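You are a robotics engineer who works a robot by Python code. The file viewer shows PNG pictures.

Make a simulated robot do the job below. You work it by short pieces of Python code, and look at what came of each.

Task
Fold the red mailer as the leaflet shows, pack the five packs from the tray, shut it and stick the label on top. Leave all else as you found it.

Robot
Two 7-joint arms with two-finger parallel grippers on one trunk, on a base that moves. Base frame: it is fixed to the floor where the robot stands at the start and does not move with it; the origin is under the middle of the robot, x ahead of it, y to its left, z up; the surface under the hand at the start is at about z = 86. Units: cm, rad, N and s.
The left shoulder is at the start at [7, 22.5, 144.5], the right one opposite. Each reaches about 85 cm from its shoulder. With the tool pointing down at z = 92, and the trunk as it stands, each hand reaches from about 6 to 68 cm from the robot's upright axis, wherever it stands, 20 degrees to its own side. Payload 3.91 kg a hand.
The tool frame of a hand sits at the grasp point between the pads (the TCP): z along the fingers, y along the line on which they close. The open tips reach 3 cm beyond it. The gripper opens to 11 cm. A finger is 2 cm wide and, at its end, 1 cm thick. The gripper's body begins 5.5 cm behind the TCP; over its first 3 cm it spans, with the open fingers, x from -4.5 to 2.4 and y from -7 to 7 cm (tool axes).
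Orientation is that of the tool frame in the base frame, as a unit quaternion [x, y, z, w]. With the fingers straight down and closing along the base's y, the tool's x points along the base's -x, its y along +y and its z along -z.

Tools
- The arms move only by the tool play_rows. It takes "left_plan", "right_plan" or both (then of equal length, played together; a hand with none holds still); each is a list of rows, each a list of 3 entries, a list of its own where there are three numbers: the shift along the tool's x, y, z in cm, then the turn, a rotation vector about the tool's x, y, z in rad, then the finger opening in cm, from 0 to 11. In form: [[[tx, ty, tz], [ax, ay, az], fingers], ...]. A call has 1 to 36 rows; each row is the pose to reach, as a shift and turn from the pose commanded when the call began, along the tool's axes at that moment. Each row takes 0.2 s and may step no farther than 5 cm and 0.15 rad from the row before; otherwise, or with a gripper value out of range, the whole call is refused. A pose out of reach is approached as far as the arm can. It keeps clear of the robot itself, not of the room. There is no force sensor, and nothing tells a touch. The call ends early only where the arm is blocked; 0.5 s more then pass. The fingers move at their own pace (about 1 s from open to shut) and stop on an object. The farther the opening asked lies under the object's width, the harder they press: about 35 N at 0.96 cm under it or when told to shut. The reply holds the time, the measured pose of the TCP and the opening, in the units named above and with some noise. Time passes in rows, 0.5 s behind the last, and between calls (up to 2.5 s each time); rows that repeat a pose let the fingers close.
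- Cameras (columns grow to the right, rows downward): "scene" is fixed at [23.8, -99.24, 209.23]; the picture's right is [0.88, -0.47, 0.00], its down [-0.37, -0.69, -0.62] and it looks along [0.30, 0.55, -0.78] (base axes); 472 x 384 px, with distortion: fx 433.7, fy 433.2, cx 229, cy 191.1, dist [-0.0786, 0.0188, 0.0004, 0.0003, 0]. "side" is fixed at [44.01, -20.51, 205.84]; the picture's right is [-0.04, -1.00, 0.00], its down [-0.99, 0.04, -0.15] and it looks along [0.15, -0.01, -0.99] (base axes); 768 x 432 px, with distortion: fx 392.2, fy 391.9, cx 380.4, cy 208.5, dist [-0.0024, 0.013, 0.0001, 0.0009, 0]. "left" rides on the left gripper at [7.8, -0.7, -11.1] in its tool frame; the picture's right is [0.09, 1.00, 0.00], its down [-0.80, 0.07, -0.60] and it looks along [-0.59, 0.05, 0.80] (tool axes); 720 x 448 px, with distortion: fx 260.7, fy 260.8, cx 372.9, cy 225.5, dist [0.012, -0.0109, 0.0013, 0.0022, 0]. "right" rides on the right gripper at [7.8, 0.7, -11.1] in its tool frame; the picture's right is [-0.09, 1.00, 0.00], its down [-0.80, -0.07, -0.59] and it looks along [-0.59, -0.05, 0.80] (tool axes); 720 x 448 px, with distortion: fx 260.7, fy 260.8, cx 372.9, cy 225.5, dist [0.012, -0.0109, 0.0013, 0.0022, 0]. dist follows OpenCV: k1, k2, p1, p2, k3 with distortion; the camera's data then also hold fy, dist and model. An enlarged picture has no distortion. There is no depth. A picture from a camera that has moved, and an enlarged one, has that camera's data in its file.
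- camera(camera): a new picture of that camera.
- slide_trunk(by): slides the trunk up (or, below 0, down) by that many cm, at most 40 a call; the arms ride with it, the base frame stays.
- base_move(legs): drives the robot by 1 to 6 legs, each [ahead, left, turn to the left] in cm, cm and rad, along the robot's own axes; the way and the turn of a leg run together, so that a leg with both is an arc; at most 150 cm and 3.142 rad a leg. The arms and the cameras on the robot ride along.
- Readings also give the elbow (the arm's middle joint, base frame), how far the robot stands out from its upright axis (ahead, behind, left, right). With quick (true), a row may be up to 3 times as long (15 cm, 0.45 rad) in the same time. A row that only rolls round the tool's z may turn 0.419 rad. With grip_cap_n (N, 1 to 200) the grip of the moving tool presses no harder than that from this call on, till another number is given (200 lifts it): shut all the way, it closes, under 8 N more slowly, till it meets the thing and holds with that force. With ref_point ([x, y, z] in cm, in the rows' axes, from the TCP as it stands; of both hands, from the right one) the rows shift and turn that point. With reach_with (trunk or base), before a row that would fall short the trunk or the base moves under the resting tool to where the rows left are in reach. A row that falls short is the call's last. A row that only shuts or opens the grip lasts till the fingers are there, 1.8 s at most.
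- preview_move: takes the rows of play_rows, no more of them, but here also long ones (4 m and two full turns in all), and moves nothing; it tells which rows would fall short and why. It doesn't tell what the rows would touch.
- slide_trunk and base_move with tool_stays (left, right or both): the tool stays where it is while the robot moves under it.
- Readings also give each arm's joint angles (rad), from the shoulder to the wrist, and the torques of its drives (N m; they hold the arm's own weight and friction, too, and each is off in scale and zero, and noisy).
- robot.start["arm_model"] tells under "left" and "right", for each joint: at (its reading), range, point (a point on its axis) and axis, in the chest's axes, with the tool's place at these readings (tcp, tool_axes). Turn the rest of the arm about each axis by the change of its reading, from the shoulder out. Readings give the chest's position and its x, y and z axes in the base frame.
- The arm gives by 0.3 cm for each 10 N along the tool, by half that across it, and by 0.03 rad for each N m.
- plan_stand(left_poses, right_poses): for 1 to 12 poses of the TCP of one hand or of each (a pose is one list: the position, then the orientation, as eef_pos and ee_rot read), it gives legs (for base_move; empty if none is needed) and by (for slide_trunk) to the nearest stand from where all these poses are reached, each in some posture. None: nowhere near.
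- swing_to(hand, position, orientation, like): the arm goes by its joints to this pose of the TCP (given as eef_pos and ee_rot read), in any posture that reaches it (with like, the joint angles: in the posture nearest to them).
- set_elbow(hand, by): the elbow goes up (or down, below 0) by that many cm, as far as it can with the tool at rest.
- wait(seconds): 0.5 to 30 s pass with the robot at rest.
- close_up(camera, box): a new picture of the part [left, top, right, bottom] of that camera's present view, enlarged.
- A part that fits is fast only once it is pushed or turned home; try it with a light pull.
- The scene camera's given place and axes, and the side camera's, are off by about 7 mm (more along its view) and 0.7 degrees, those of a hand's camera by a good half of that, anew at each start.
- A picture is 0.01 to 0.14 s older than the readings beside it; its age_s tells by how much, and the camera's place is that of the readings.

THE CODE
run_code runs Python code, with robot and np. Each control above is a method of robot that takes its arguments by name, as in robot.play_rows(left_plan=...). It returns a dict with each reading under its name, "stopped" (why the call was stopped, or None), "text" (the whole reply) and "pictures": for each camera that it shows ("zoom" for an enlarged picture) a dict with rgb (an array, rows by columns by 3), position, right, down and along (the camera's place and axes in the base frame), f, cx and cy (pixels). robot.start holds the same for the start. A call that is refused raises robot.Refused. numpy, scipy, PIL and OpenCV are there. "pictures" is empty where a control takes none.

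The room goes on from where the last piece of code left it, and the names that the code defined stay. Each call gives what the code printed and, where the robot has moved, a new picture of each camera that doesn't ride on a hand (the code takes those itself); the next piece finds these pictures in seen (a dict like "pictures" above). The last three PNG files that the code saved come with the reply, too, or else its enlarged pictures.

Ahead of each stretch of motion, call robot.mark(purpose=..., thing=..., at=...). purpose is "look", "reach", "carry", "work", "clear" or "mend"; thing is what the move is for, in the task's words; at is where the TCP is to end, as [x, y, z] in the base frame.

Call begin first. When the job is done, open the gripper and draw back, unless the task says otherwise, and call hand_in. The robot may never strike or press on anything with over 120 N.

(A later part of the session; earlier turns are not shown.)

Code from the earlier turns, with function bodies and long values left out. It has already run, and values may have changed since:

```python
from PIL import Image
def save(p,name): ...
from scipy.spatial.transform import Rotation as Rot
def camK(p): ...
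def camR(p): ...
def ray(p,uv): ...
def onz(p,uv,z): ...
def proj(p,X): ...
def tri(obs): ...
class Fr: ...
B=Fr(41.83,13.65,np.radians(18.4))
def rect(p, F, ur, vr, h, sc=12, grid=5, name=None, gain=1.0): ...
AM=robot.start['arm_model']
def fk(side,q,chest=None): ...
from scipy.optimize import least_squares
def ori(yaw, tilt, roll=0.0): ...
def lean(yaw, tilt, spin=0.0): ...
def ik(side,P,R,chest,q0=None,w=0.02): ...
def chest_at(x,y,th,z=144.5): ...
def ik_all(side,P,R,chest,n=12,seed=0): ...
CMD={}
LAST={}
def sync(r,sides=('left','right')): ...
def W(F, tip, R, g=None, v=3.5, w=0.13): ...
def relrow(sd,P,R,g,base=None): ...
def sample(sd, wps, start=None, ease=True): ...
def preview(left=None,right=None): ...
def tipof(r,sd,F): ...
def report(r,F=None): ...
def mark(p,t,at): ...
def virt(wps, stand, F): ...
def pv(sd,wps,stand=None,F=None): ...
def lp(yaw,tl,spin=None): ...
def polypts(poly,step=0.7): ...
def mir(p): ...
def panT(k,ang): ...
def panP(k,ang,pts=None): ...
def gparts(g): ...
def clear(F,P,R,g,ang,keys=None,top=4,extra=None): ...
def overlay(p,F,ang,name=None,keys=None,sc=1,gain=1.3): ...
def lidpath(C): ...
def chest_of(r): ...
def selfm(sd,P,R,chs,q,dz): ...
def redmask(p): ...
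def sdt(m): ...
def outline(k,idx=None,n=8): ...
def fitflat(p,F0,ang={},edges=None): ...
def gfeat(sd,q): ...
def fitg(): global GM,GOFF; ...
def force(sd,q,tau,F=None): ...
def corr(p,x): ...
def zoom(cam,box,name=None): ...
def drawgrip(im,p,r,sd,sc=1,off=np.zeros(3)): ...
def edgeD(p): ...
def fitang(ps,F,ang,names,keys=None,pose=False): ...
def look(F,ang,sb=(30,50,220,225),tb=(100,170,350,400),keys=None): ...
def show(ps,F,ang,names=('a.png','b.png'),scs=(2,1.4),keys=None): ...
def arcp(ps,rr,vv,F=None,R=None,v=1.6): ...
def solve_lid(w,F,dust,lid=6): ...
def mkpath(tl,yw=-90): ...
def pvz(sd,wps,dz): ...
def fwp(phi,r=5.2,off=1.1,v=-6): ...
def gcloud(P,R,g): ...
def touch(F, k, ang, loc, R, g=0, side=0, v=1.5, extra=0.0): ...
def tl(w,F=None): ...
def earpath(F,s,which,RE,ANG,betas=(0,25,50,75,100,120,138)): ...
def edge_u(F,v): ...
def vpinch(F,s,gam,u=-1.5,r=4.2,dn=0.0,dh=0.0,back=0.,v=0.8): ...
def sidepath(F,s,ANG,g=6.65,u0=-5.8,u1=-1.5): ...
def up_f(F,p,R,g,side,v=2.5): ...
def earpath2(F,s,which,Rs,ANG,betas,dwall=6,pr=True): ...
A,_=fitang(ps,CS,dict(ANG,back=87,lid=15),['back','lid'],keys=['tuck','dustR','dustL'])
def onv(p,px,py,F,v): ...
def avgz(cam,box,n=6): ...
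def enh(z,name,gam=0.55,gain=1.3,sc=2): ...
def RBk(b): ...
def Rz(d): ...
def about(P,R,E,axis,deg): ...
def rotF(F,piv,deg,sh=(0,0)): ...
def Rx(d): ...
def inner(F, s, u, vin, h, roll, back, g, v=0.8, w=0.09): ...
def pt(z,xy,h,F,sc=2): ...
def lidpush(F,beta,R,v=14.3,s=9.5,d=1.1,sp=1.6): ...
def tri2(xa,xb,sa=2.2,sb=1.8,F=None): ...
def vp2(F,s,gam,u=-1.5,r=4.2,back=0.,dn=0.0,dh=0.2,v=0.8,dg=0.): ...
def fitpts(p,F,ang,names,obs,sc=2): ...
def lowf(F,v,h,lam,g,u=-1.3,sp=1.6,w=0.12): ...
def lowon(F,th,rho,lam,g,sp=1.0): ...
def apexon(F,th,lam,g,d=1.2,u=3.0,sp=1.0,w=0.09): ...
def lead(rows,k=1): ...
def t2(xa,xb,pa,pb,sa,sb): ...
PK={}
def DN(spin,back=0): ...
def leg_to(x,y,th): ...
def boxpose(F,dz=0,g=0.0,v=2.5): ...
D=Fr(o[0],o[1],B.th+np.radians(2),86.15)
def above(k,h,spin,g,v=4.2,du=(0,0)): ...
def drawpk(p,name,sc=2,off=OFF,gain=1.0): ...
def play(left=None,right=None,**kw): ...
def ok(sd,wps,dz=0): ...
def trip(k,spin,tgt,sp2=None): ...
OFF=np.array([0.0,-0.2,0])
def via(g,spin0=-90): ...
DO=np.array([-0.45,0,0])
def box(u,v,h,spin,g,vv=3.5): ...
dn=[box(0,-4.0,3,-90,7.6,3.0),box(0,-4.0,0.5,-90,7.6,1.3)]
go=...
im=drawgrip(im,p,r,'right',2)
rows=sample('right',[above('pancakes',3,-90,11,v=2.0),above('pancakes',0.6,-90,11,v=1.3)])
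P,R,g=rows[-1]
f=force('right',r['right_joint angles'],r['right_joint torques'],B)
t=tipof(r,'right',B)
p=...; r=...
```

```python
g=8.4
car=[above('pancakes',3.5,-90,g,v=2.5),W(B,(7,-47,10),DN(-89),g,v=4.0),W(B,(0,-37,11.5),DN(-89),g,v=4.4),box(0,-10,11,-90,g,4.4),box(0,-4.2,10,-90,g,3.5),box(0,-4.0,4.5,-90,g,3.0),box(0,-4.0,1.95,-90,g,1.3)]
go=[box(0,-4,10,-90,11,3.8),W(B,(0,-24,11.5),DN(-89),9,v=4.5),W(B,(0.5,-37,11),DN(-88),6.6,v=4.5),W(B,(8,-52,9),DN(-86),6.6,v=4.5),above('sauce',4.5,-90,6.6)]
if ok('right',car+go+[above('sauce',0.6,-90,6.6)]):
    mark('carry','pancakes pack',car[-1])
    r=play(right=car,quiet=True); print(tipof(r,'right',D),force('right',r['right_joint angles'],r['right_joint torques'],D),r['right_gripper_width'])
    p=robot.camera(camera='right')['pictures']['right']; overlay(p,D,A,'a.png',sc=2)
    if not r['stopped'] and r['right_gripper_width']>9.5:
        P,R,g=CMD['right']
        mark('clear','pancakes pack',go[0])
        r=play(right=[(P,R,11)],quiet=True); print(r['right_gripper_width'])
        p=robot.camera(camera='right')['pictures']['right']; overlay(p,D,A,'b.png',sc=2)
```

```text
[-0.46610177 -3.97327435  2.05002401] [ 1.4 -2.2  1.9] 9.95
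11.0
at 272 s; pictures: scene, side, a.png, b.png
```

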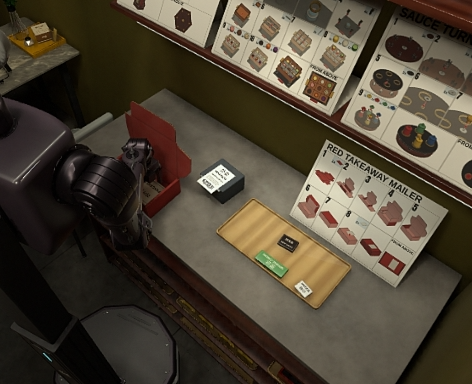

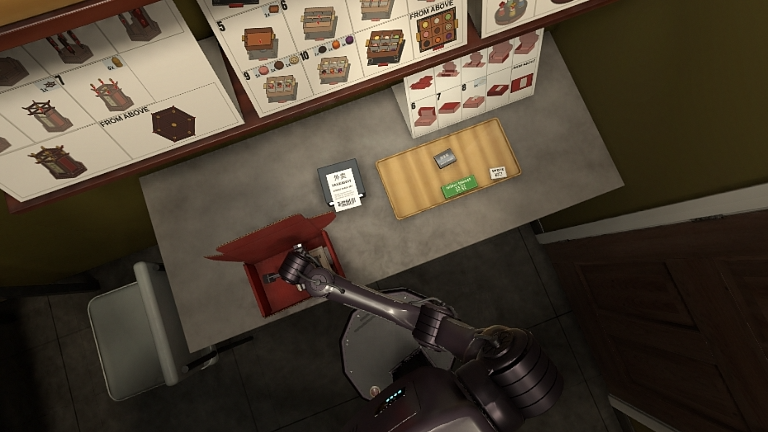

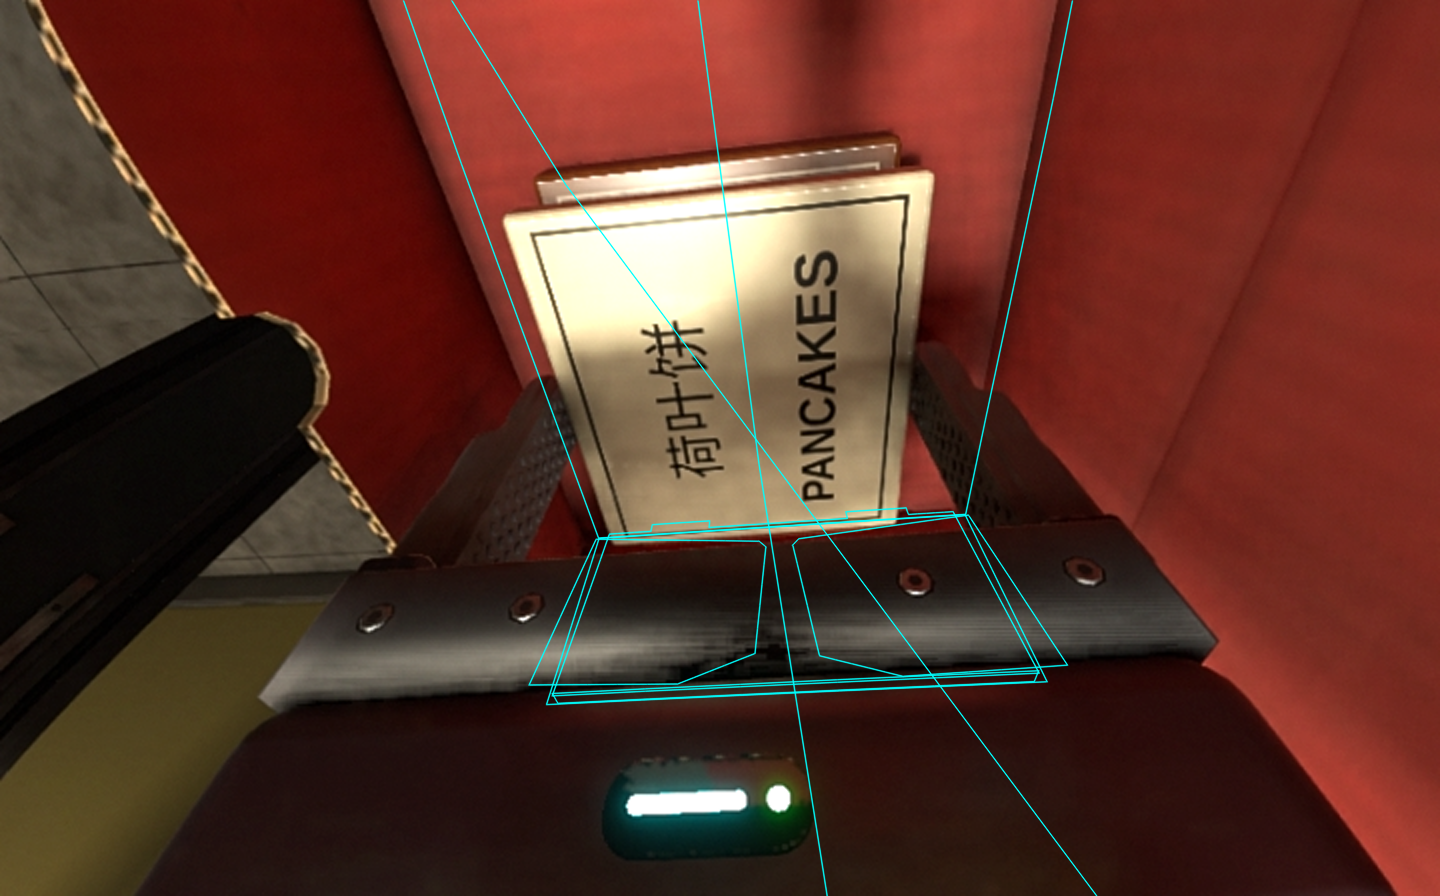

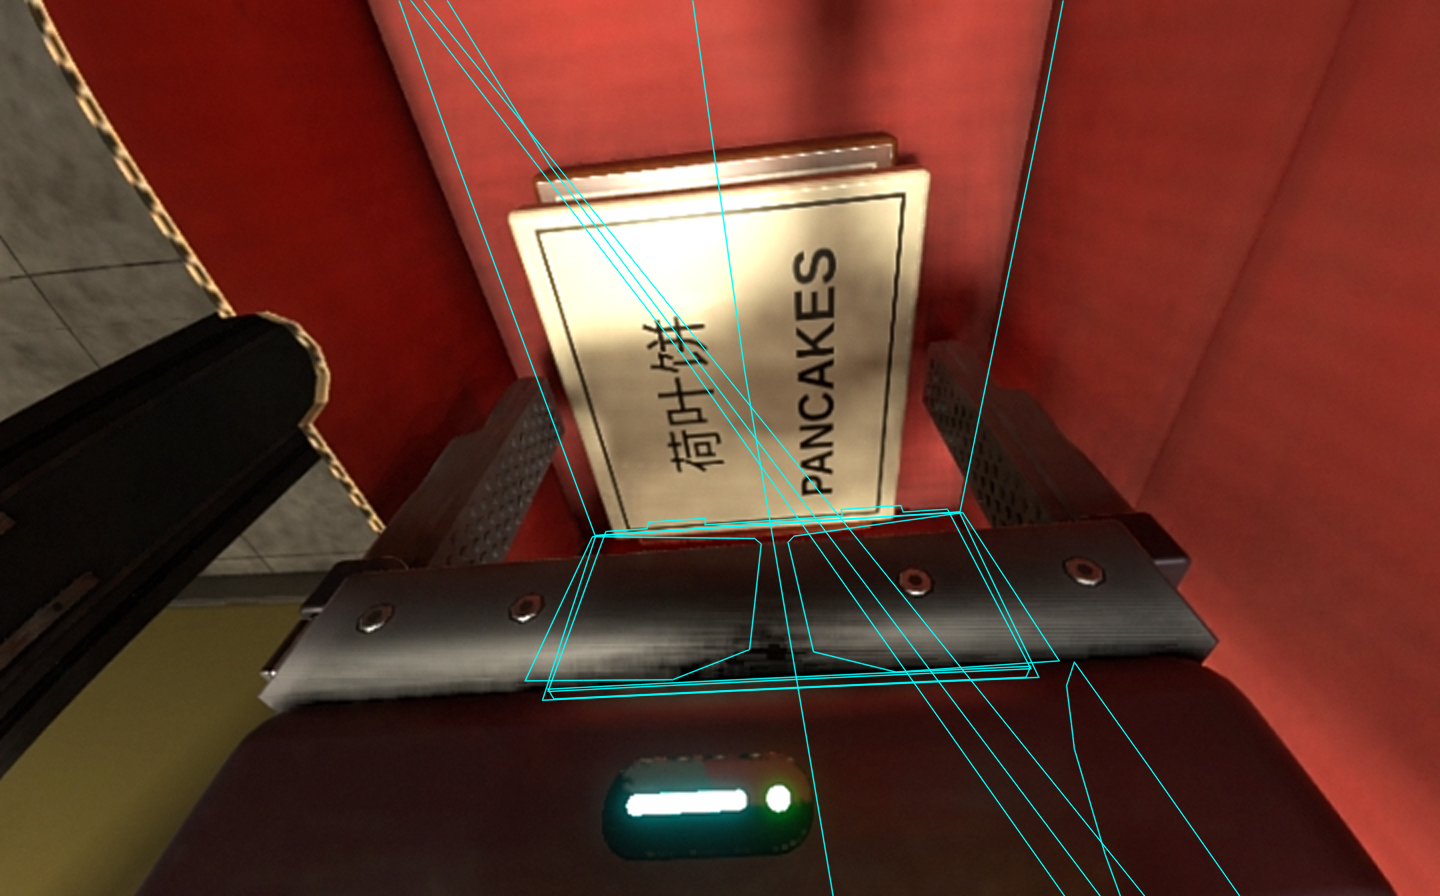

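```python
for sp in (-90,-60,-30,0,20):
    for tg in ((2.8,6.5),(-2.8,6.5),(0,8.2)):
        w=[box(0,-4,11,-90,6),box(0,-10,11,(sp-90)/2,6),box(0,-10,11,sp,6),box(tg[0],tg[1],11,sp,6),box(tg[0],tg[1],0.5,sp,6)]
        print(sp,tg,pv('right',w)[:200])
```

```text
-90 (2.8, 6.5) right: row 4, 5 (row 4: the arm would meet the robot's body; short by 9.8 cm and 0.0 rad; the last pose is in reach with the trunk moved by -10.0 cm
-90 (-2.8, 6.5) right: row 4, 5 (row 4: the arm would meet the robot's body; short by 8.3 cm and 0.0 rad; the last pose is in reach with the trunk moved by -5.0 cm
-90 (0, 8.2) right: row 4, 5 (row 4: the arm would meet the robot's body; short by 10.7 cm and 0.0 rad; the last pose is in reach with the trunk moved by -25.0 cm
-60 (2.8, 6.5) right: row 4, 5 (row 4: the arm would meet the robot's body; short by 10.3 cm and 0.0 rad; the last pose is in reach with the trunk moved by -30.0 cm
-60 (-2.8, 6.5) right: row 4, 5 (row 4: the arm would meet the robot's body; short by 9.3 cm and 0.0 rad; the last pose is in reach with the trunk moved by -25.0 cm
-60 (0, 8.2) right: row 4, 5 (row 4: the arm would meet the robot's body; short by 11.3 cm and 0.0 rad; the last pose is in reach with the trunk moved by -30.0 cm
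-30 (2.8, 6.5) right: row 4, 5 (row 4: the arm would meet the robot's body; short by 11.5 cm and 0.0 rad; the last pose is in reach with the trunk moved by -10.0 cm
-30 (-2.8, 6.5) right: row 4, 5 (row 4: the arm would meet the robot's body; short by 11.0 cm and 0.0 rad; the last pose is in reach with the trunk moved by -5.0 cm
-30 (0, 8.2) right: row 4, 5 (row 4: the arm would meet the robot's body; short by 13.0 cm and 0.0 rad; the last pose is in reach with the trunk moved by -30.0 cm
0 (2.8, 6.5) right: row 4, 5 (row 4: the arm would meet the robot's body; short by 14.6 cm and 0.0 rad; the last pose is in reach with the trunk moved by -10.0 cm
0 (-2.8, 6.5) right: row 4, 5 (row 4: the arm would meet the robot's body; short by 12.7 cm and 0.0 rad; the last pose is in reach with the trunk moved by -5.0 cm
0 (0, 8.2) right: row 4, 5 (row 4: the arm would meet the robot's body; short by 15.8 cm and 0.0 rad; the last pose is in reach with the trunk moved by -15.0 cm
20 (2.8, 6.5) right: row 4, 5 (row 4: the arm would meet the robot's body; short by 14.6 cm and 0.0 rad; the last pose is in reach with the trunk moved by -10.0 cm
20 (-2.8, 6.5) right: row 4, 5 (row 4: the arm would meet the robot's body; short by 12.6 cm and 0.0 rad; the last pose is in reach with the trunk moved by -5.0 cm
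20 (0, 8.2) right: row 4, 5 (row 4: the arm would meet the robot's body; short by 15.8 cm and 0.0 rad; the last pose is in reach with the trunk moved by -15.0 cm
at 272 s; pictures: scene, side
```

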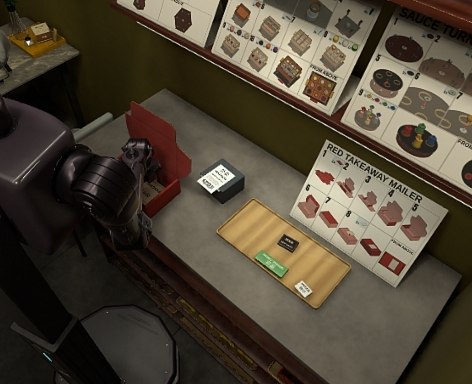

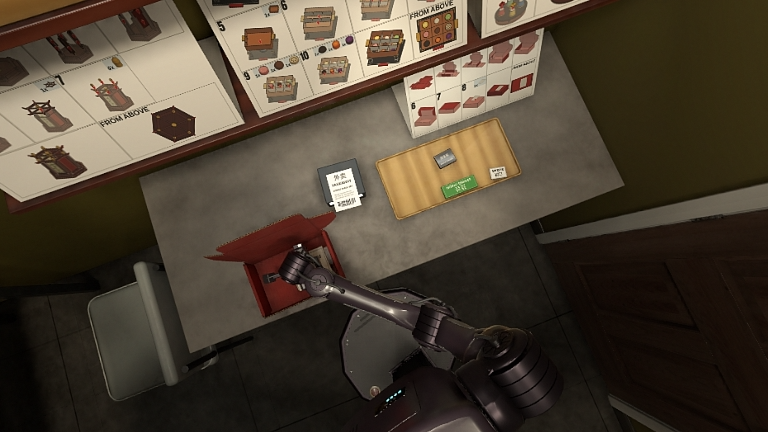

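```python
def LN(t,spin=-90): return lean(90,t,-90) if spin==-90 else Rz(spin+90)@lean(90,t,-90)
for t in (15,20,25,30):
    w=[box(0,-4,11,-90,6),W(D,(0,-14,11),LN(t),6),W(D,(-0.45,6.2,11),LN(t),6),W(D,(-0.45,6.2,0.6),LN(t),6)]
    print(t,pv('right',w)[:200])
for sp in (0,-12):
    w=[box(0,-4,11,-90,6),box(0,-14,11,-45,6),box(0,-14,11,sp,6),box(2,-5,11,sp,6),box(2,-5,2.6,sp,6)]
    print(sp,pv('right',w)[:200])
w=[box(0,-4,11,-90,6),box(-2.7,-4.2,11,-90,6),box(-2.7,-4.2,2.6,-90,6)]
print(pv('right',w)[:200])
w=[box(0,-4,11,-90,6),W(B,(0,-37,11),DN(-70),6),W(B,(3,-60,9),DN(-30),6),above('sugar',5,0,6),above('sugar',0.6,0,6)]
print(pv('right',w)[:200])
```

```text
15 right: row 2, 3, 4 (row 2: the arm would meet the robot's body; short by 3.1 cm and 0.07 rad; another posture of the arm reaches the last pose
20 right: row 2, 3, 4 (row 2: the arm would meet the robot's body; short by 5.4 cm and 0.175 rad; another posture of the arm reaches the last pose
25 right: row 2, 3, 4 (row 2: the arm would meet the robot's body; short by 6.9 cm and 0.262 rad; another posture of the arm reaches the last pose
30 right: row 2, 3, 4 (row 2: the arm would meet the robot's body; short by 7.9 cm and 0.367 rad; another posture of the arm reaches the last pose
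0 right: row 4 (row 4: the arm would meet the robot's body; short by 2.4 cm and 0.0 rad; another posture of the arm reaches the last pose
-12 right: row 4 (row 4: the arm would meet the robot's body; short by 2.1 cm and 0.0 rad; another posture of the arm reaches the last pose
every row is in reach
every row is in reach
at 272 s; pictures: scene, side
```

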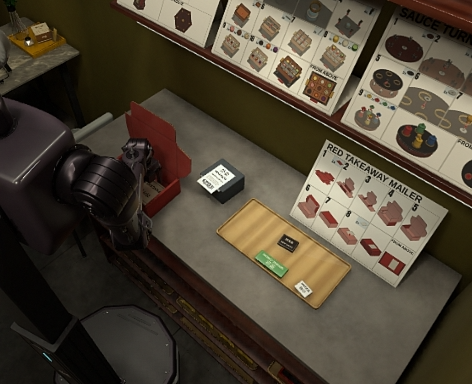

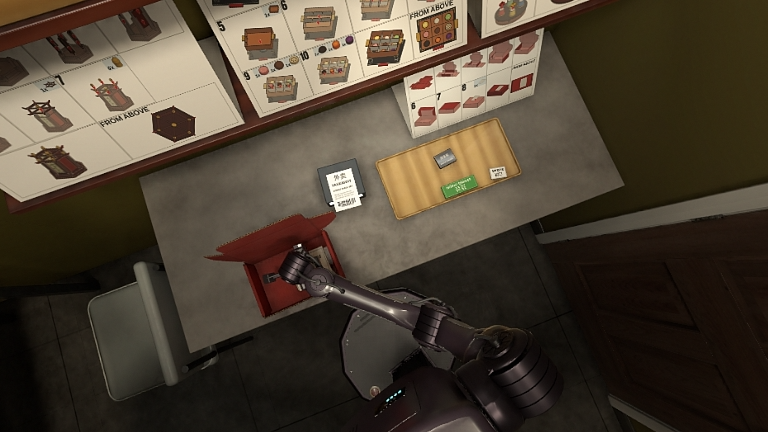

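```python
up=[box(0,-4,10.5,-90,11,3.8)]
r=play(right=up,quiet=True)
mark('reach','sauce pack',above('sauce',0.6,-90,6.6))
r=robot.set_elbow(hand='right',by=13); LAST['r']=r; sync(r,['right']); report(r,B); print(r['text'][-300:])
for sp in (-90,0):
    for tg in ((1.0,6.5),(-3.2,6.5)):
        w=[box(0,-10,11,(sp-90)/2,6),box(0,-10,11,sp,6),box(tg[0],tg[1],11,sp,6),box(tg[0],tg[1],0.5,sp,6)]
        print(sp,tg,pv('right',w)[:200])
go=[W(B,(0,-24,11.5),DN(-89),9,v=4.5),W(B,(0.5,-37,11),DN(-88),6.6,v=4.5),W(B,(8,-52,9),DN(-86),6.6,v=4.5),above('sauce',4.5,-90,6.6)]
print(ok('right',go+[above('sauce',0.6,-90,6.6)]+via(4)+[box(1,6.5,11,-90,4),box(1,6.5,.5,-90,4)]))
```

```text
left tip [-24.48  20.52  33.65] dev [ 0.15 -0.15 -0.12] drot [-0.    -0.002  0.001] g 3.23 elbow [-63.  18.  62.] 
    q [1.25, 2.094, -1.511, 1.97, -0.901, 0.859, 1.503] tau [1.61, 4.58, 5.25, -0.11, 0.57, 0.94, -0.03]
right tip [ -0.67 -13.84  10.49] dev [0. 0. 0.] drot [0. 0. 0.] g 11.0 elbow [-21. -40.  31.] 
    q [0.349, -0.106, -0.833, 1.346, 1.173, -1.775, 1.487] tau [16.75, -5.28, 0.55, 6.2, -0.24, -0.18, -0.05]
t 275.0 stopped None chest z 143.95 base [9.42, -26.38, 0.609]
f reach, approached as far as the arm can: row 1
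trunk travel left (down, up): [-93.6, 0.4]
robot x, y, heading: [9.42, -26.38, 0.609]
stands out: [52.1, 26.5, 61.6, 28.2]
chest position: [9.34, -26.0, 143.95]
chest axes: [[0.8185, 0.5745, -0.0027], [-0.5745, 0.8185, -0.0028], [0.0006, 0.0038, 1.0]]
-90 (1.0, 6.5) right: row 3, 4 (row 3: the arm would meet the robot's body; short by 9.3 cm and 0.0 rad; the last pose is in reach with the trunk moved by -15.0 cm
-90 (-3.2, 6.5) right: row 3, 4 (row 3: the arm would meet the robot's body; short by 8.4 cm and 0.0 rad; the last pose is in reach with the trunk moved by -5.0 cm
0 (1.0, 6.5) right: row 3, 4 (row 3: the arm would meet the robot's body; short by 8.6 cm and 0.0 rad; the last pose is in reach with the trunk moved by -10.0 cm
0 (-3.2, 6.5) right: row 3, 4 (row 3: the arm would meet the robot's body; short by 7.5 cm and 0.0 rad; the last pose is in reach with the trunk moved by -5.0 cm
right right: row 8, 9 (row 8: the arm would meet the robot's body; short by 9.0 cm and 0.0 rad; the last pose is in reach with the trunk moved by -15.0 cm
False
at 275 s; pictures: scene, side
```

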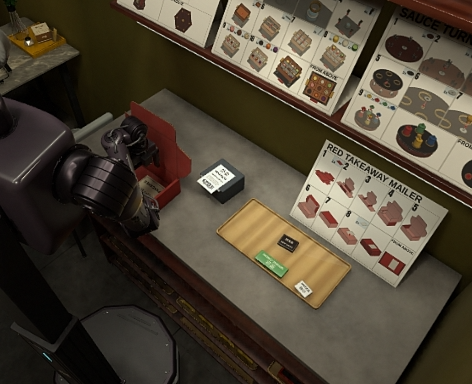

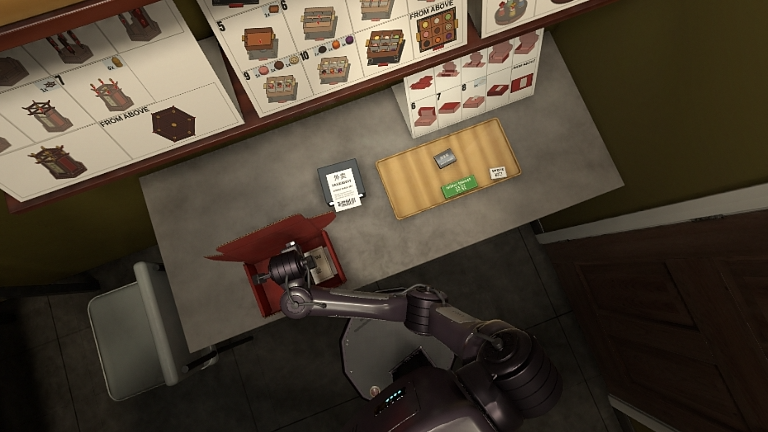

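```python
chs=chest_of(LAST['r'])
def ikq(sd,P,R,chs,j,val,q0):
    lo,hi=np.array(AM[sd]['range']).T
    def f(x):
        T,A_,p,_=fk(sd,x,chs); return np.concatenate([T-P,20*Rot.from_matrix(A_@R.T).as_rotvec(),[10*(x[j]-val)]])
    x=least_squares(f,np.clip(q0,lo+.01,hi-.01),bounds=(lo,hi),max_nfev=80).x; return x,np.linalg.norm(f(x))
def sweep(sd,w,q0,chs,F=B,vals=np.arange(-0.2,1.9,0.2)):
    q=np.array(q0)
    for v in vals:
        q,e=ikq(sd,w['P'],w['R'],chs,1,v,q)
        print(round(v,2),q.round(2),round(e,2),'elbow',F.l(fk(sd,q,chs)[2][3]).round(0))
q0=LAST['r']['right_joint angles']
print('shoulder',B.l(fk('right',q0,chs)[2][1]))
for nm,w in (('now',dict(P=CMD['right'][0],R=CMD['right'][1])),('left floor',box(1,6.5,0.5,-90,6)),('sauce',above('sauce',4.5,-90,6))):
    print(nm); sweep('right',w,[0.3,-0.1,-0.7,1.4,0.3,-1.7,1.9],chs)
```

```text
shoulder [-30.53630635 -47.20767498  58.00585379]
now
-0.2 [ 0.22 -0.2  -0.33  1.42 -0.74 -1.73  2.93] 0.0 elbow [-25. -39.  30.]
0.0 [ 0.25 -0.09 -0.7   1.46  0.59 -1.73  1.95] 0.95 elbow [-23. -41.  30.]
0.2 [ 0.25 -0.06 -0.74  1.48  0.63 -1.73  1.95] 2.8 elbow [-23. -42.  29.]
0.4 [ 0.26 -0.03 -0.79  1.51  0.66 -1.74  1.95] 4.64 elbow [-23. -43.  29.]
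0.6 [ 0.26  0.   -0.83  1.54  0.69 -1.74  1.96] 6.48 elbow [-22. -43.  29.]
0.8 [ 0.26  0.04 -0.87  1.57  0.72 -1.74  1.97] 8.32 elbow [-22. -44.  29.]
1.0 [ 0.26  0.07 -0.9   1.6   0.71 -1.74  2.  ] 10.15 elbow [-22. -45.  29.]
1.2 [ 0.25  0.11 -0.91  1.64  0.62 -1.71  2.11] 11.98 elbow [-22. -46.  29.]
1.4 [ 0.21  0.15 -0.9   1.7   0.42 -1.65  2.3 ] 13.8 elbow [-22. -48.  29.]
1.6 [ 0.19  0.29 -0.85  1.76 -0.3  -1.4   3.  ] 15.5 elbow [-22. -52.  30.]
1.8 [ 0.2   0.35 -0.9   1.79 -0.25 -1.36  3.  ] 17.18 elbow [-21. -54.  30.]
left floor
-0.2 [ 0.6  -0.3  -0.68  0.63 -0.48 -1.21  3.  ] 1.11 elbow [-17. -33.  35.]
0.0 [ 0.55 -0.26 -0.69  0.73 -0.48 -1.22  3.  ] 2.88 elbow [-18. -34.  34.]
0.2 [ 0.51 -0.22 -0.71  0.8  -0.48 -1.22  3.  ] 4.69 elbow [-18. -35.  33.]
0.4 [ 0.48 -0.19 -0.72  0.87 -0.47 -1.22  3.  ] 6.51 elbow [-18. -36.  33.]
0.6 [ 0.45 -0.16 -0.75  0.93 -0.46 -1.21  3.  ] 8.33 elbow [-19. -37.  32.]
0.8 [ 0.43 -0.13 -0.77  0.99 -0.45 -1.2   3.  ] 10.15 elbow [-19. -38.  32.]
1.0 [ 0.41 -0.09 -0.79  1.04 -0.43 -1.18  3.  ] 11.98 elbow [-19. -39.  31.]
1.2 [ 0.39 -0.06 -0.82  1.09 -0.42 -1.17  3.  ] 13.8 elbow [-19. -41.  31.]
1.4 [ 0.37 -0.02 -0.85  1.14 -0.4  -1.15  3.  ] 15.63 elbow [-19. -42.  31.]
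1.6 [ 0.36  0.01 -0.87  1.18 -0.38 -1.13  3.  ] 17.45 elbow [-20. -43.  30.]
1.8 [ 0.35  0.05 -0.9   1.23 -0.36 -1.11  3.  ] 19.27 elbow [-20. -44.  30.]
sauce
-0.2 [ 0.93  0.03  1.38  0.91  1.21 -0.6  -0.57] 2.82 elbow [ -6. -43.  40.]
0.0 [ 0.92  0.1   1.32  0.81  1.24 -0.65 -0.51] 1.18 elbow [ -6. -45.  40.]
0.2 [ 1.2   0.2   1.94  0.8   1.11 -0.07 -0.88] 0.0 elbow [ -3. -47.  47.]
0.4 [ 1.46  0.38  2.57  0.97  0.67  0.38 -1.41] 0.27 elbow [ -1. -51.  53.]
0.6 [ 1.43  0.41  2.57  0.9   0.73  0.41 -1.38] 2.09 elbow [ -1. -52.  53.]
0.8 [ 1.37  0.46  2.57  0.78  0.82  0.45 -1.31] 3.89 elbow [ -2. -53.  51.]
1.0 [ 1.01  0.64  2.47  0.03  1.17  0.47 -0.77] 4.48 elbow [ -7. -60.  44.]
1.2 [ 1.    0.65  2.57  0.03  1.16  0.52 -0.83] 6.18 elbow [ -7. -60.  44.]
1.4 [ 1.    0.66  2.57  0.03  1.17  0.51 -0.83] 7.99 elbow [ -7. -60.  44.]
1.6 [ 1.    0.67  2.57  0.03  1.18  0.49 -0.83] 9.86 elbow [ -7. -61.  44.]
1.8 [ 1.    0.68  2.57  0.03  1.19  0.48 -0.84] 11.75 elbow [ -8. -61.  44.]
at 275 s; pictures: none, as the robot has not moved
```

```python
go=[W(B,(0,-24,11.5),DN(-89),10,v=4.5),W(B,(0.5,-37,11),DN(-89),7.5,v=4.5),W(B,(4,-52,8),DN(-89),7.5,v=4.5),above('onion',3.2,-90,7.5,du=(1.5,0))]
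if ok('right',go+[above('onion',0.6,-90,7.5,du=(1.5,0))]):
    mark('reach','spring onion pack',above('onion',0.7,-90,7.5,du=(1.5,0)))
    r=play(right=go,quiet=True); report(r,B)
    p=robot.camera(camera='right')['pictures']['right']
    im=drawpk(p,'a.png',2,off=OFF+np.array([-0.3,0,0]))
    im=drawgrip(im,p,r,'right',2); Image.fromarray(im).save('a.png')
    z=avgz('right',[230,40,450,260],3); enh(z,'b.png',1,1,2)
```

```text
left tip [-24.55  20.45  33.68] dev [ 0.08 -0.21 -0.09] drot [-0.    -0.002  0.001] g 3.23 elbow [-63.  18.  62.] 
    q [1.248, 2.093, -1.513, 1.963, -0.902, 0.864, 1.497] tau [1.4, 3.87, 5.32, -0.59, 0.51, 0.89, 0.0]
right tip [  8.15 -65.35   3.64] dev [ 0.28 -0.28  0.44] drot [-0.006 -0.002  0.001] g 7.74 elbow [-21. -49.  29.] 
    q [0.213, 0.094, 0.628, 1.302, 0.855, -1.501, 0.367] tau [13.09, 4.97, -0.66, 6.9, -0.03, -0.07, -0.07]
t 278.4 stopped None chest z 143.98 base [9.42, -26.38, 0.609]
at 278 s; pictures: scene, side, a.png, b.png
```

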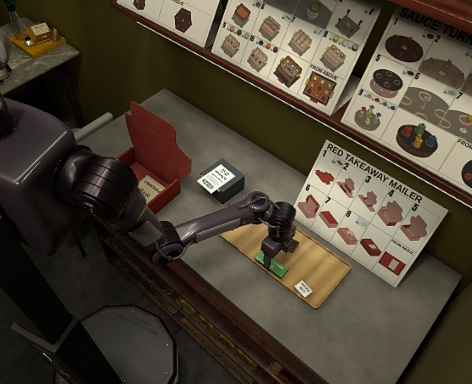

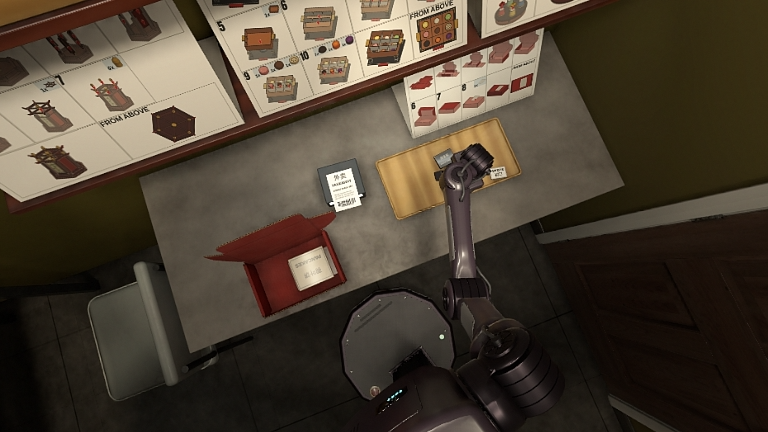

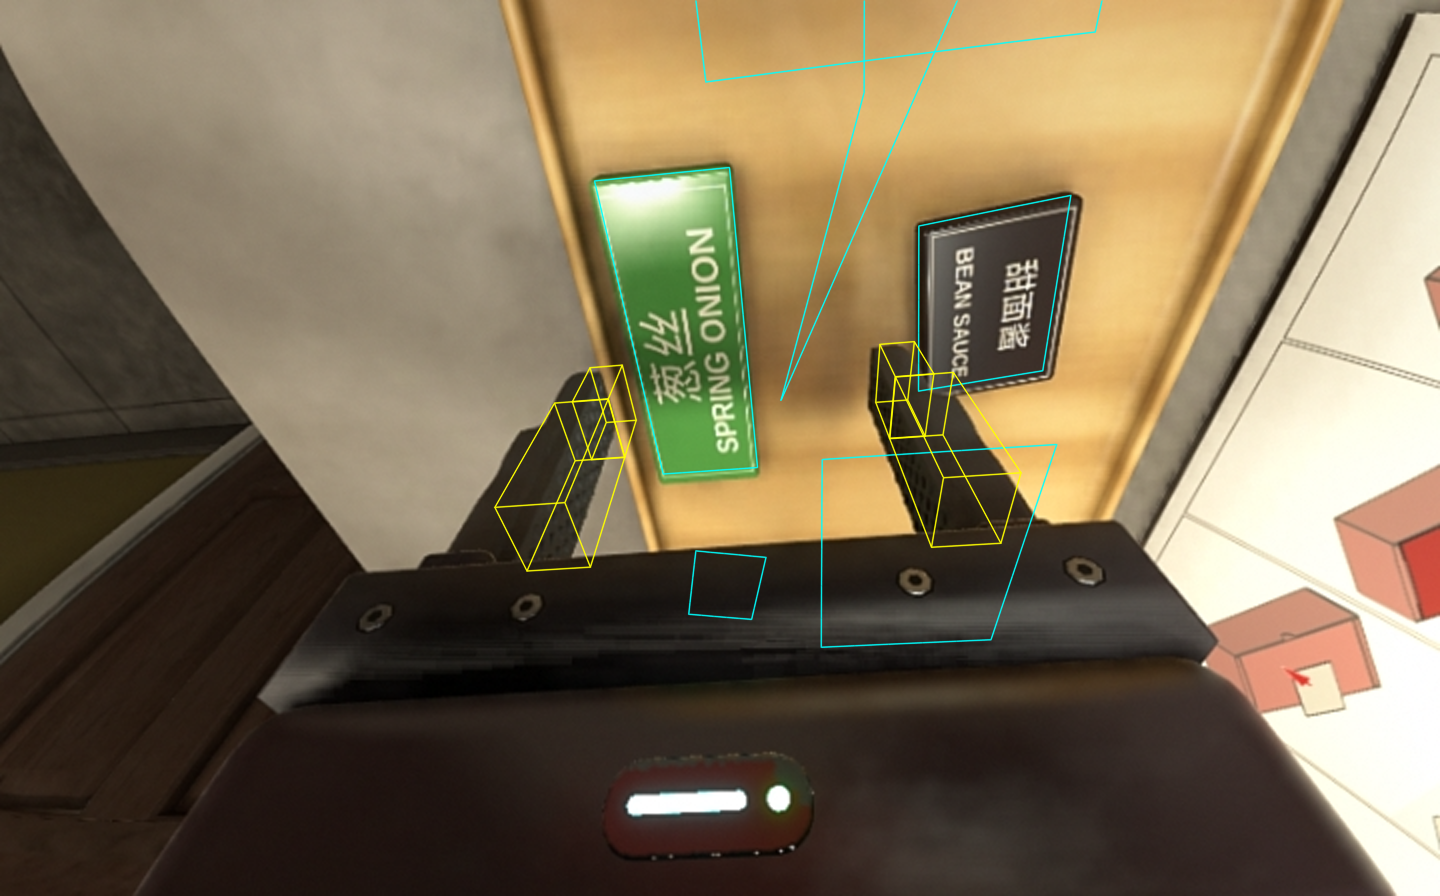

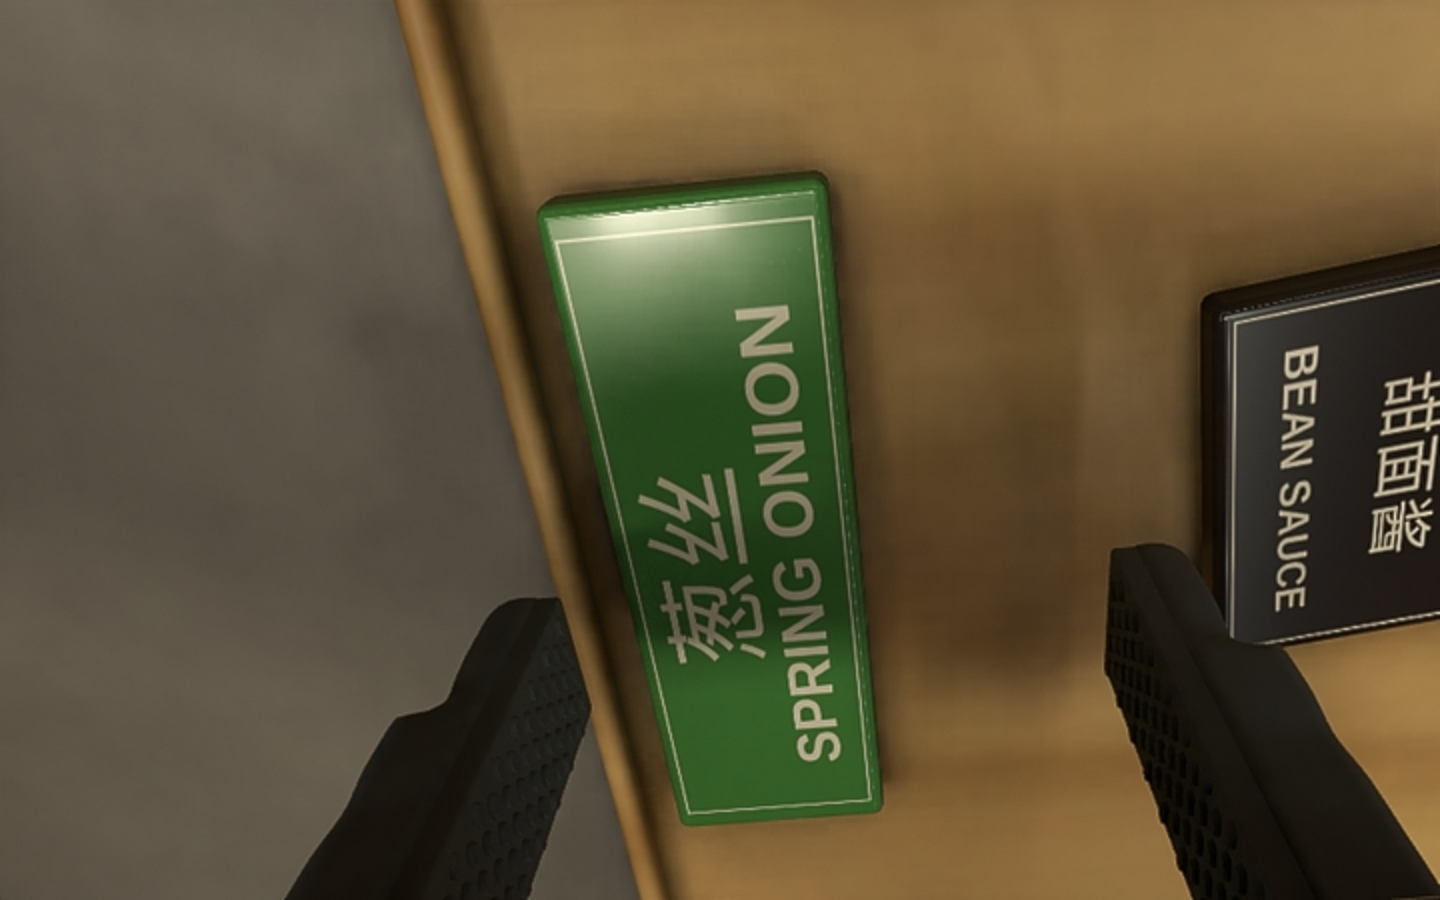

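```python
w=above('onion',1.08,-90,7.5,du=(1.42,0),v=1.0)
r=play(right=[w],quiet=True)
f=force('right',r['right_joint angles'],r['right_joint torques'],B); t=tipof(r,'right',B); print(f,t,r['right_gripper_width'])
z=avgz('right',[230,60,450,280],3); enh(z,'b.png',0.7,1.1,2)
```

```text
[ 1.1 -0.9 -0.6] [  7.94981435 -65.39298643   1.53005395] 7.53
at 280 s; pictures: scene, side, b.png
```

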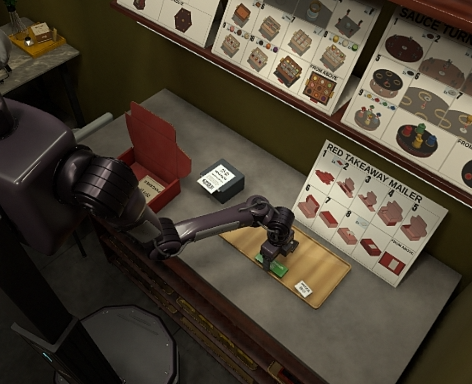

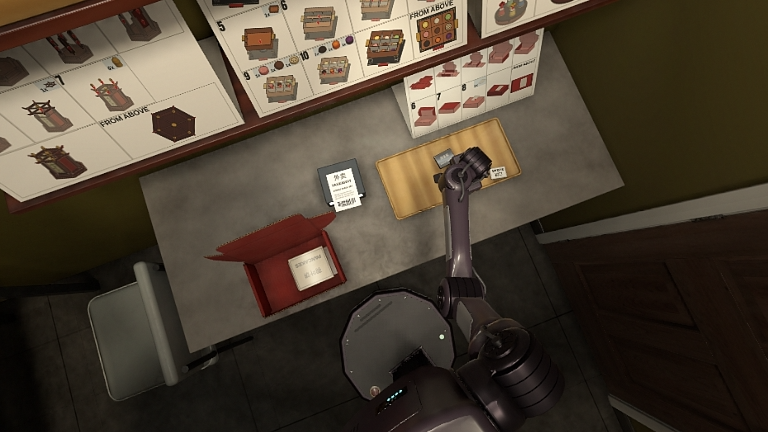

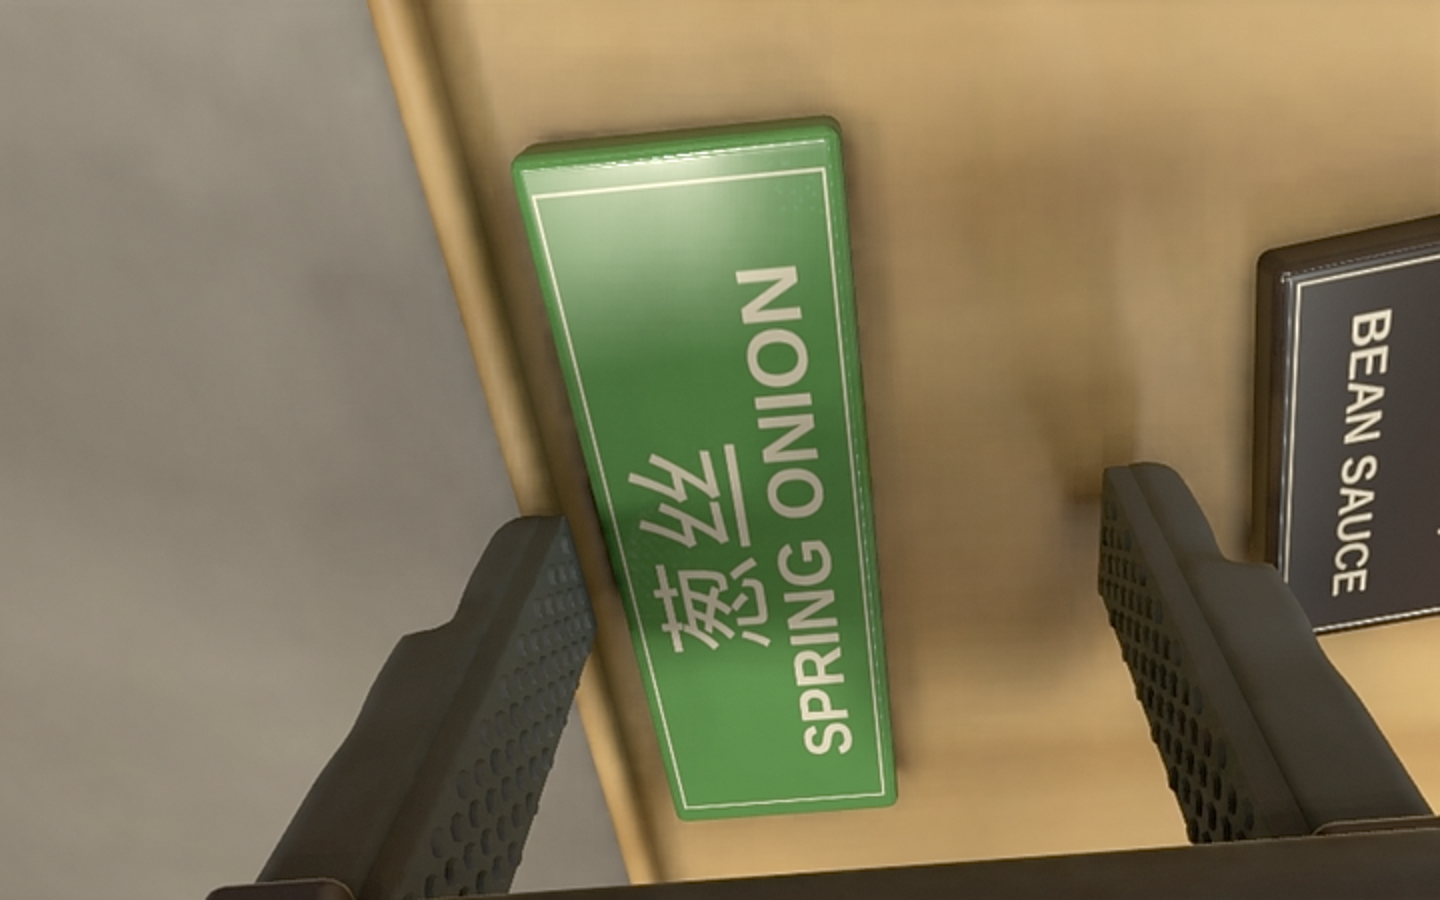

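```python
r=LAST['r']
CMD['right'][0]=np.array(r['right_eef_pos'])-B.R@np.array([0,0,0.0])
t0=tipof(r,'right',B)
Rr=DN(-90+PK['onion']['yaw'])
rows=sample('right',[W(B,(t0[0]+0.25,t0[1],1.12),Rr,7.5,v=0.5),W(B,(t0[0]+1.0,t0[1],1.05),Rr,7.5,v=0.5),W(B,(t0[0]+1.5,t0[1],0.95),Rr,7.5,v=0.5)],ease=False)
print(len(rows))
mark('work','spring onion pack',W(B,(t0[0]+1.5,t0[1],0.95),Rr))
r=play(right=rows,quiet=True)
f=force('right',r['right_joint angles'],r['right_joint torques'],B); t=tipof(r,'right',B); print(f,t,r['right_gripper_width'])
z=avgz('right',[230,60,450,280],3); enh(z,'b.png',0.7,1.1,2)
```

```text
4
[  1.8  -2.  -10.6] [  9.19850049 -65.38722721   1.35015586] 7.54
at 281 s; pictures: scene, side, b.png
```

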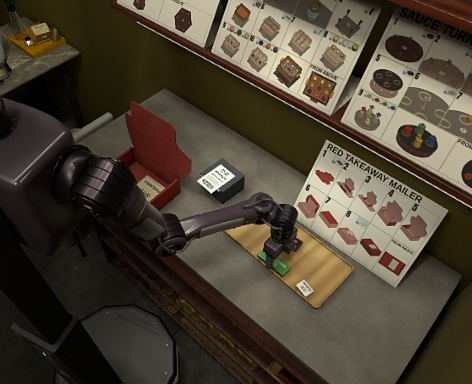

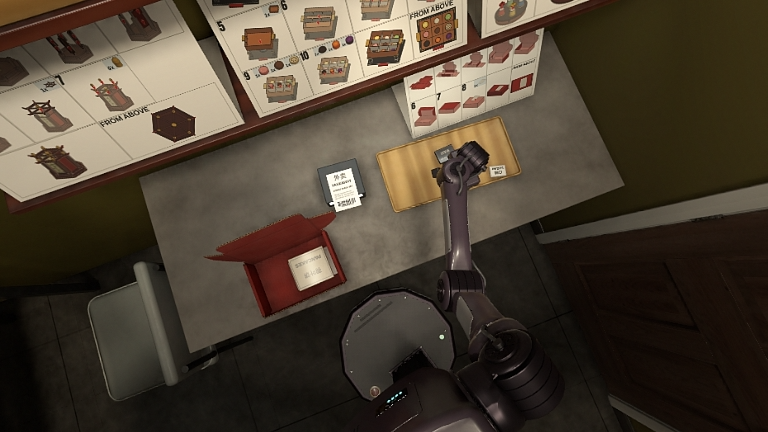

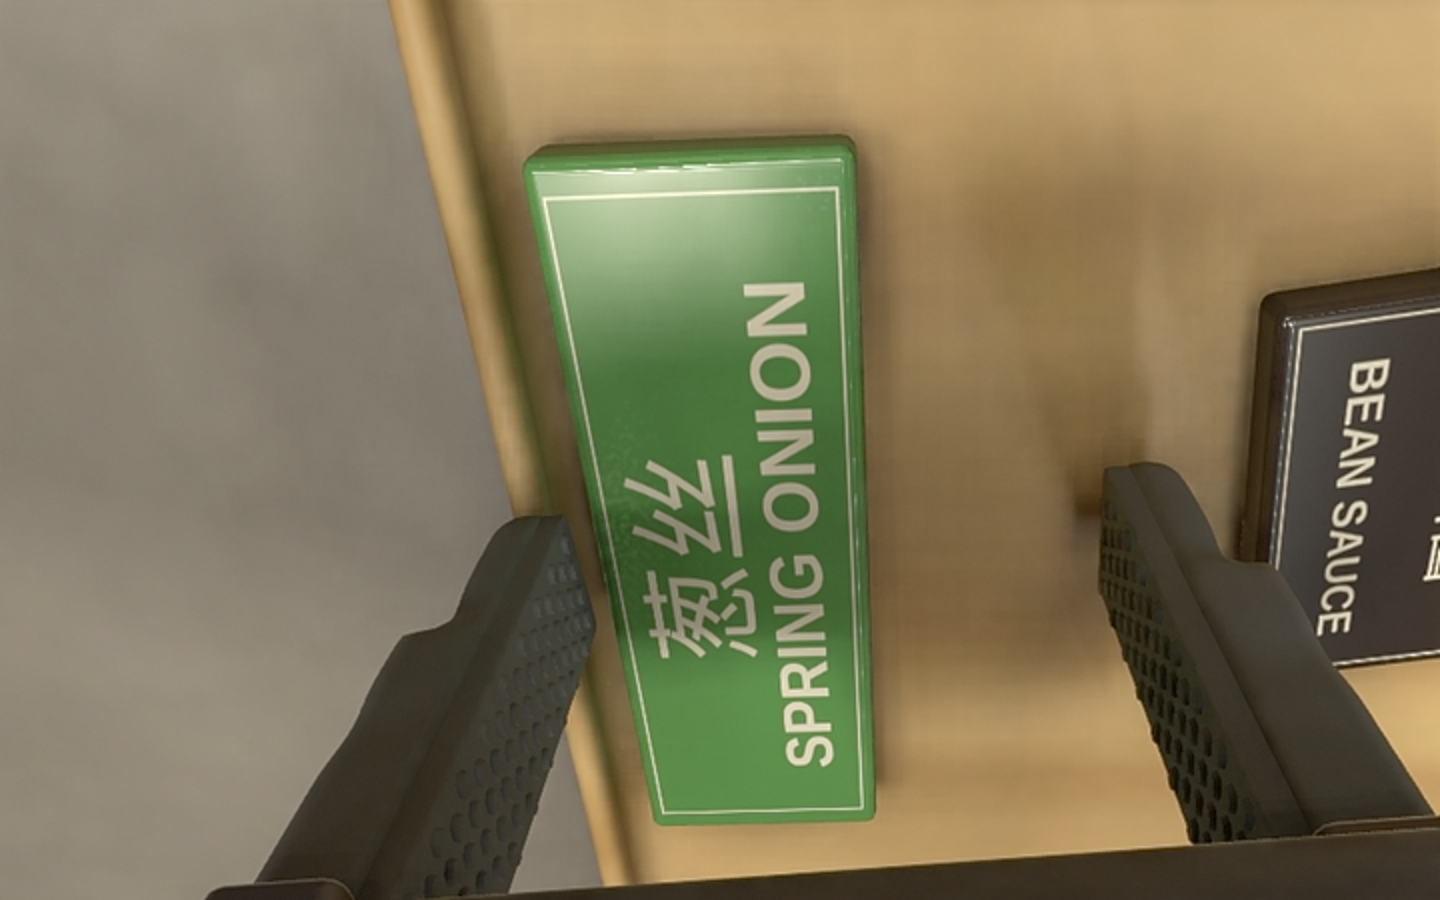

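```python
t1=tipof(LAST['r'],'right',B)
mark('mend','tray',W(B,(t0[0],t0[1],1.35),Rr))
rows=sample('right',[W(B,(t0[0]-0.15,t0[1],1.0),Rr,7.5,v=0.55)],ease=False)
r=play(right=rows,quiet=True)
f=force('right',r['right_joint angles'],r['right_joint torques'],B); t=tipof(r,'right',B); print(f,t,r['right_gripper_width'])
z=avgz('right',[230,60,450,280],2); enh(z,'a.png',0.7,1.1,2)
```

```text
[ -1.7  -1.7 -10. ] [  7.84554238 -65.24675036   1.29005402] 7.47
at 283 s; pictures: scene, side, a.png
```

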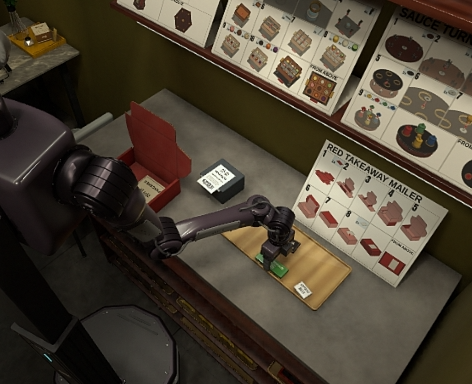

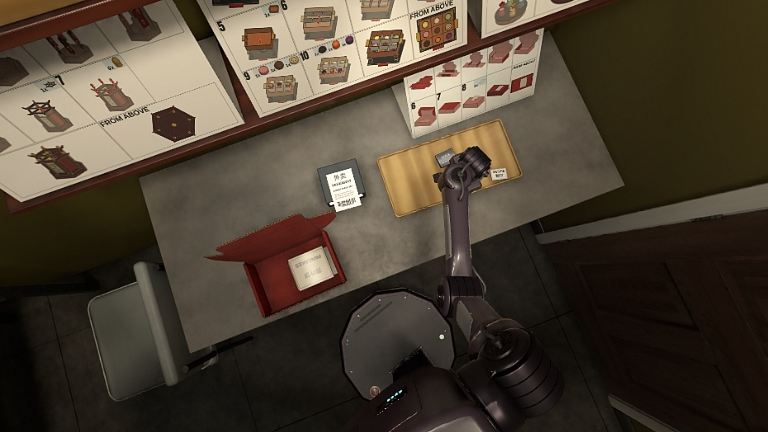

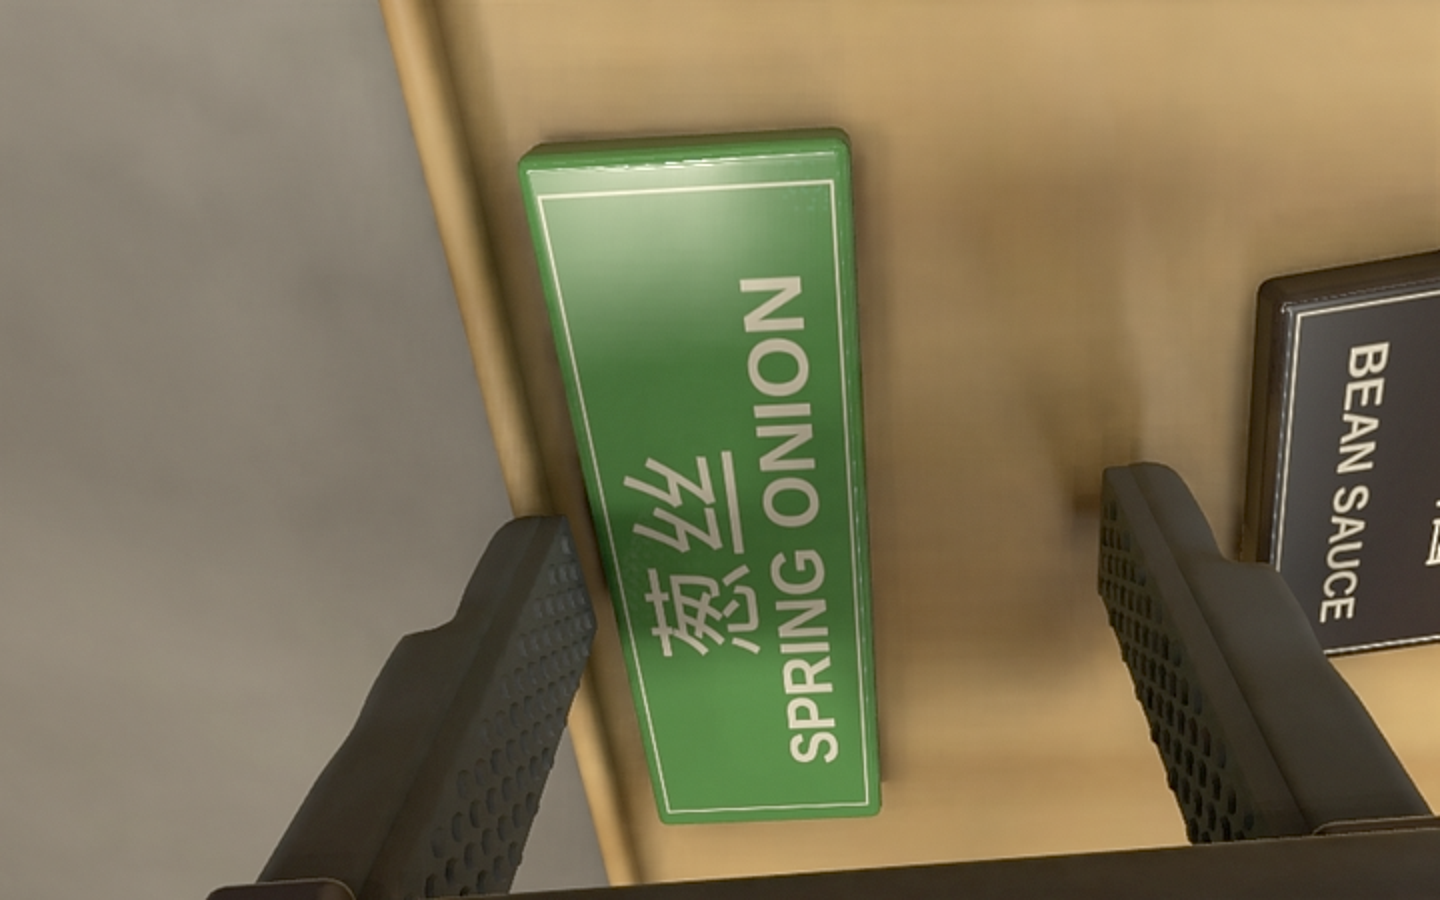

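```python
Rr=DN(-91.5)
u0=t0[0]-0.1; v0=t0[1]+0.1
rows=[ (w['P'],w['R'],7.5) for w in [W(B,(u0,v0,1.36),Rr),W(B,(u0+0.3,v0,1.36),Rr),W(B,(u0+0.7,v0,1.34),Rr),W(B,(u0+1.1,v0,1.32),Rr),W(B,(u0+1.4,v0,1.3),Rr)]]
mark('work','spring onion pack',rows[-1][0])
r=play(right=rows,quiet=True)
f=force('right',r['right_joint angles'],r['right_joint torques'],B); t=tipof(r,'right',B); print(f,t,r['right_gripper_width'])
z=avgz('right',[230,60,450,280],2); enh(z,'a.png',0.7,1.1,2)
```

```text
[ 3.5 -3.2 -3.8] [  8.9722786  -65.19068929   1.36010199] 7.54
at 284 s; pictures: scene, side, a.png
```

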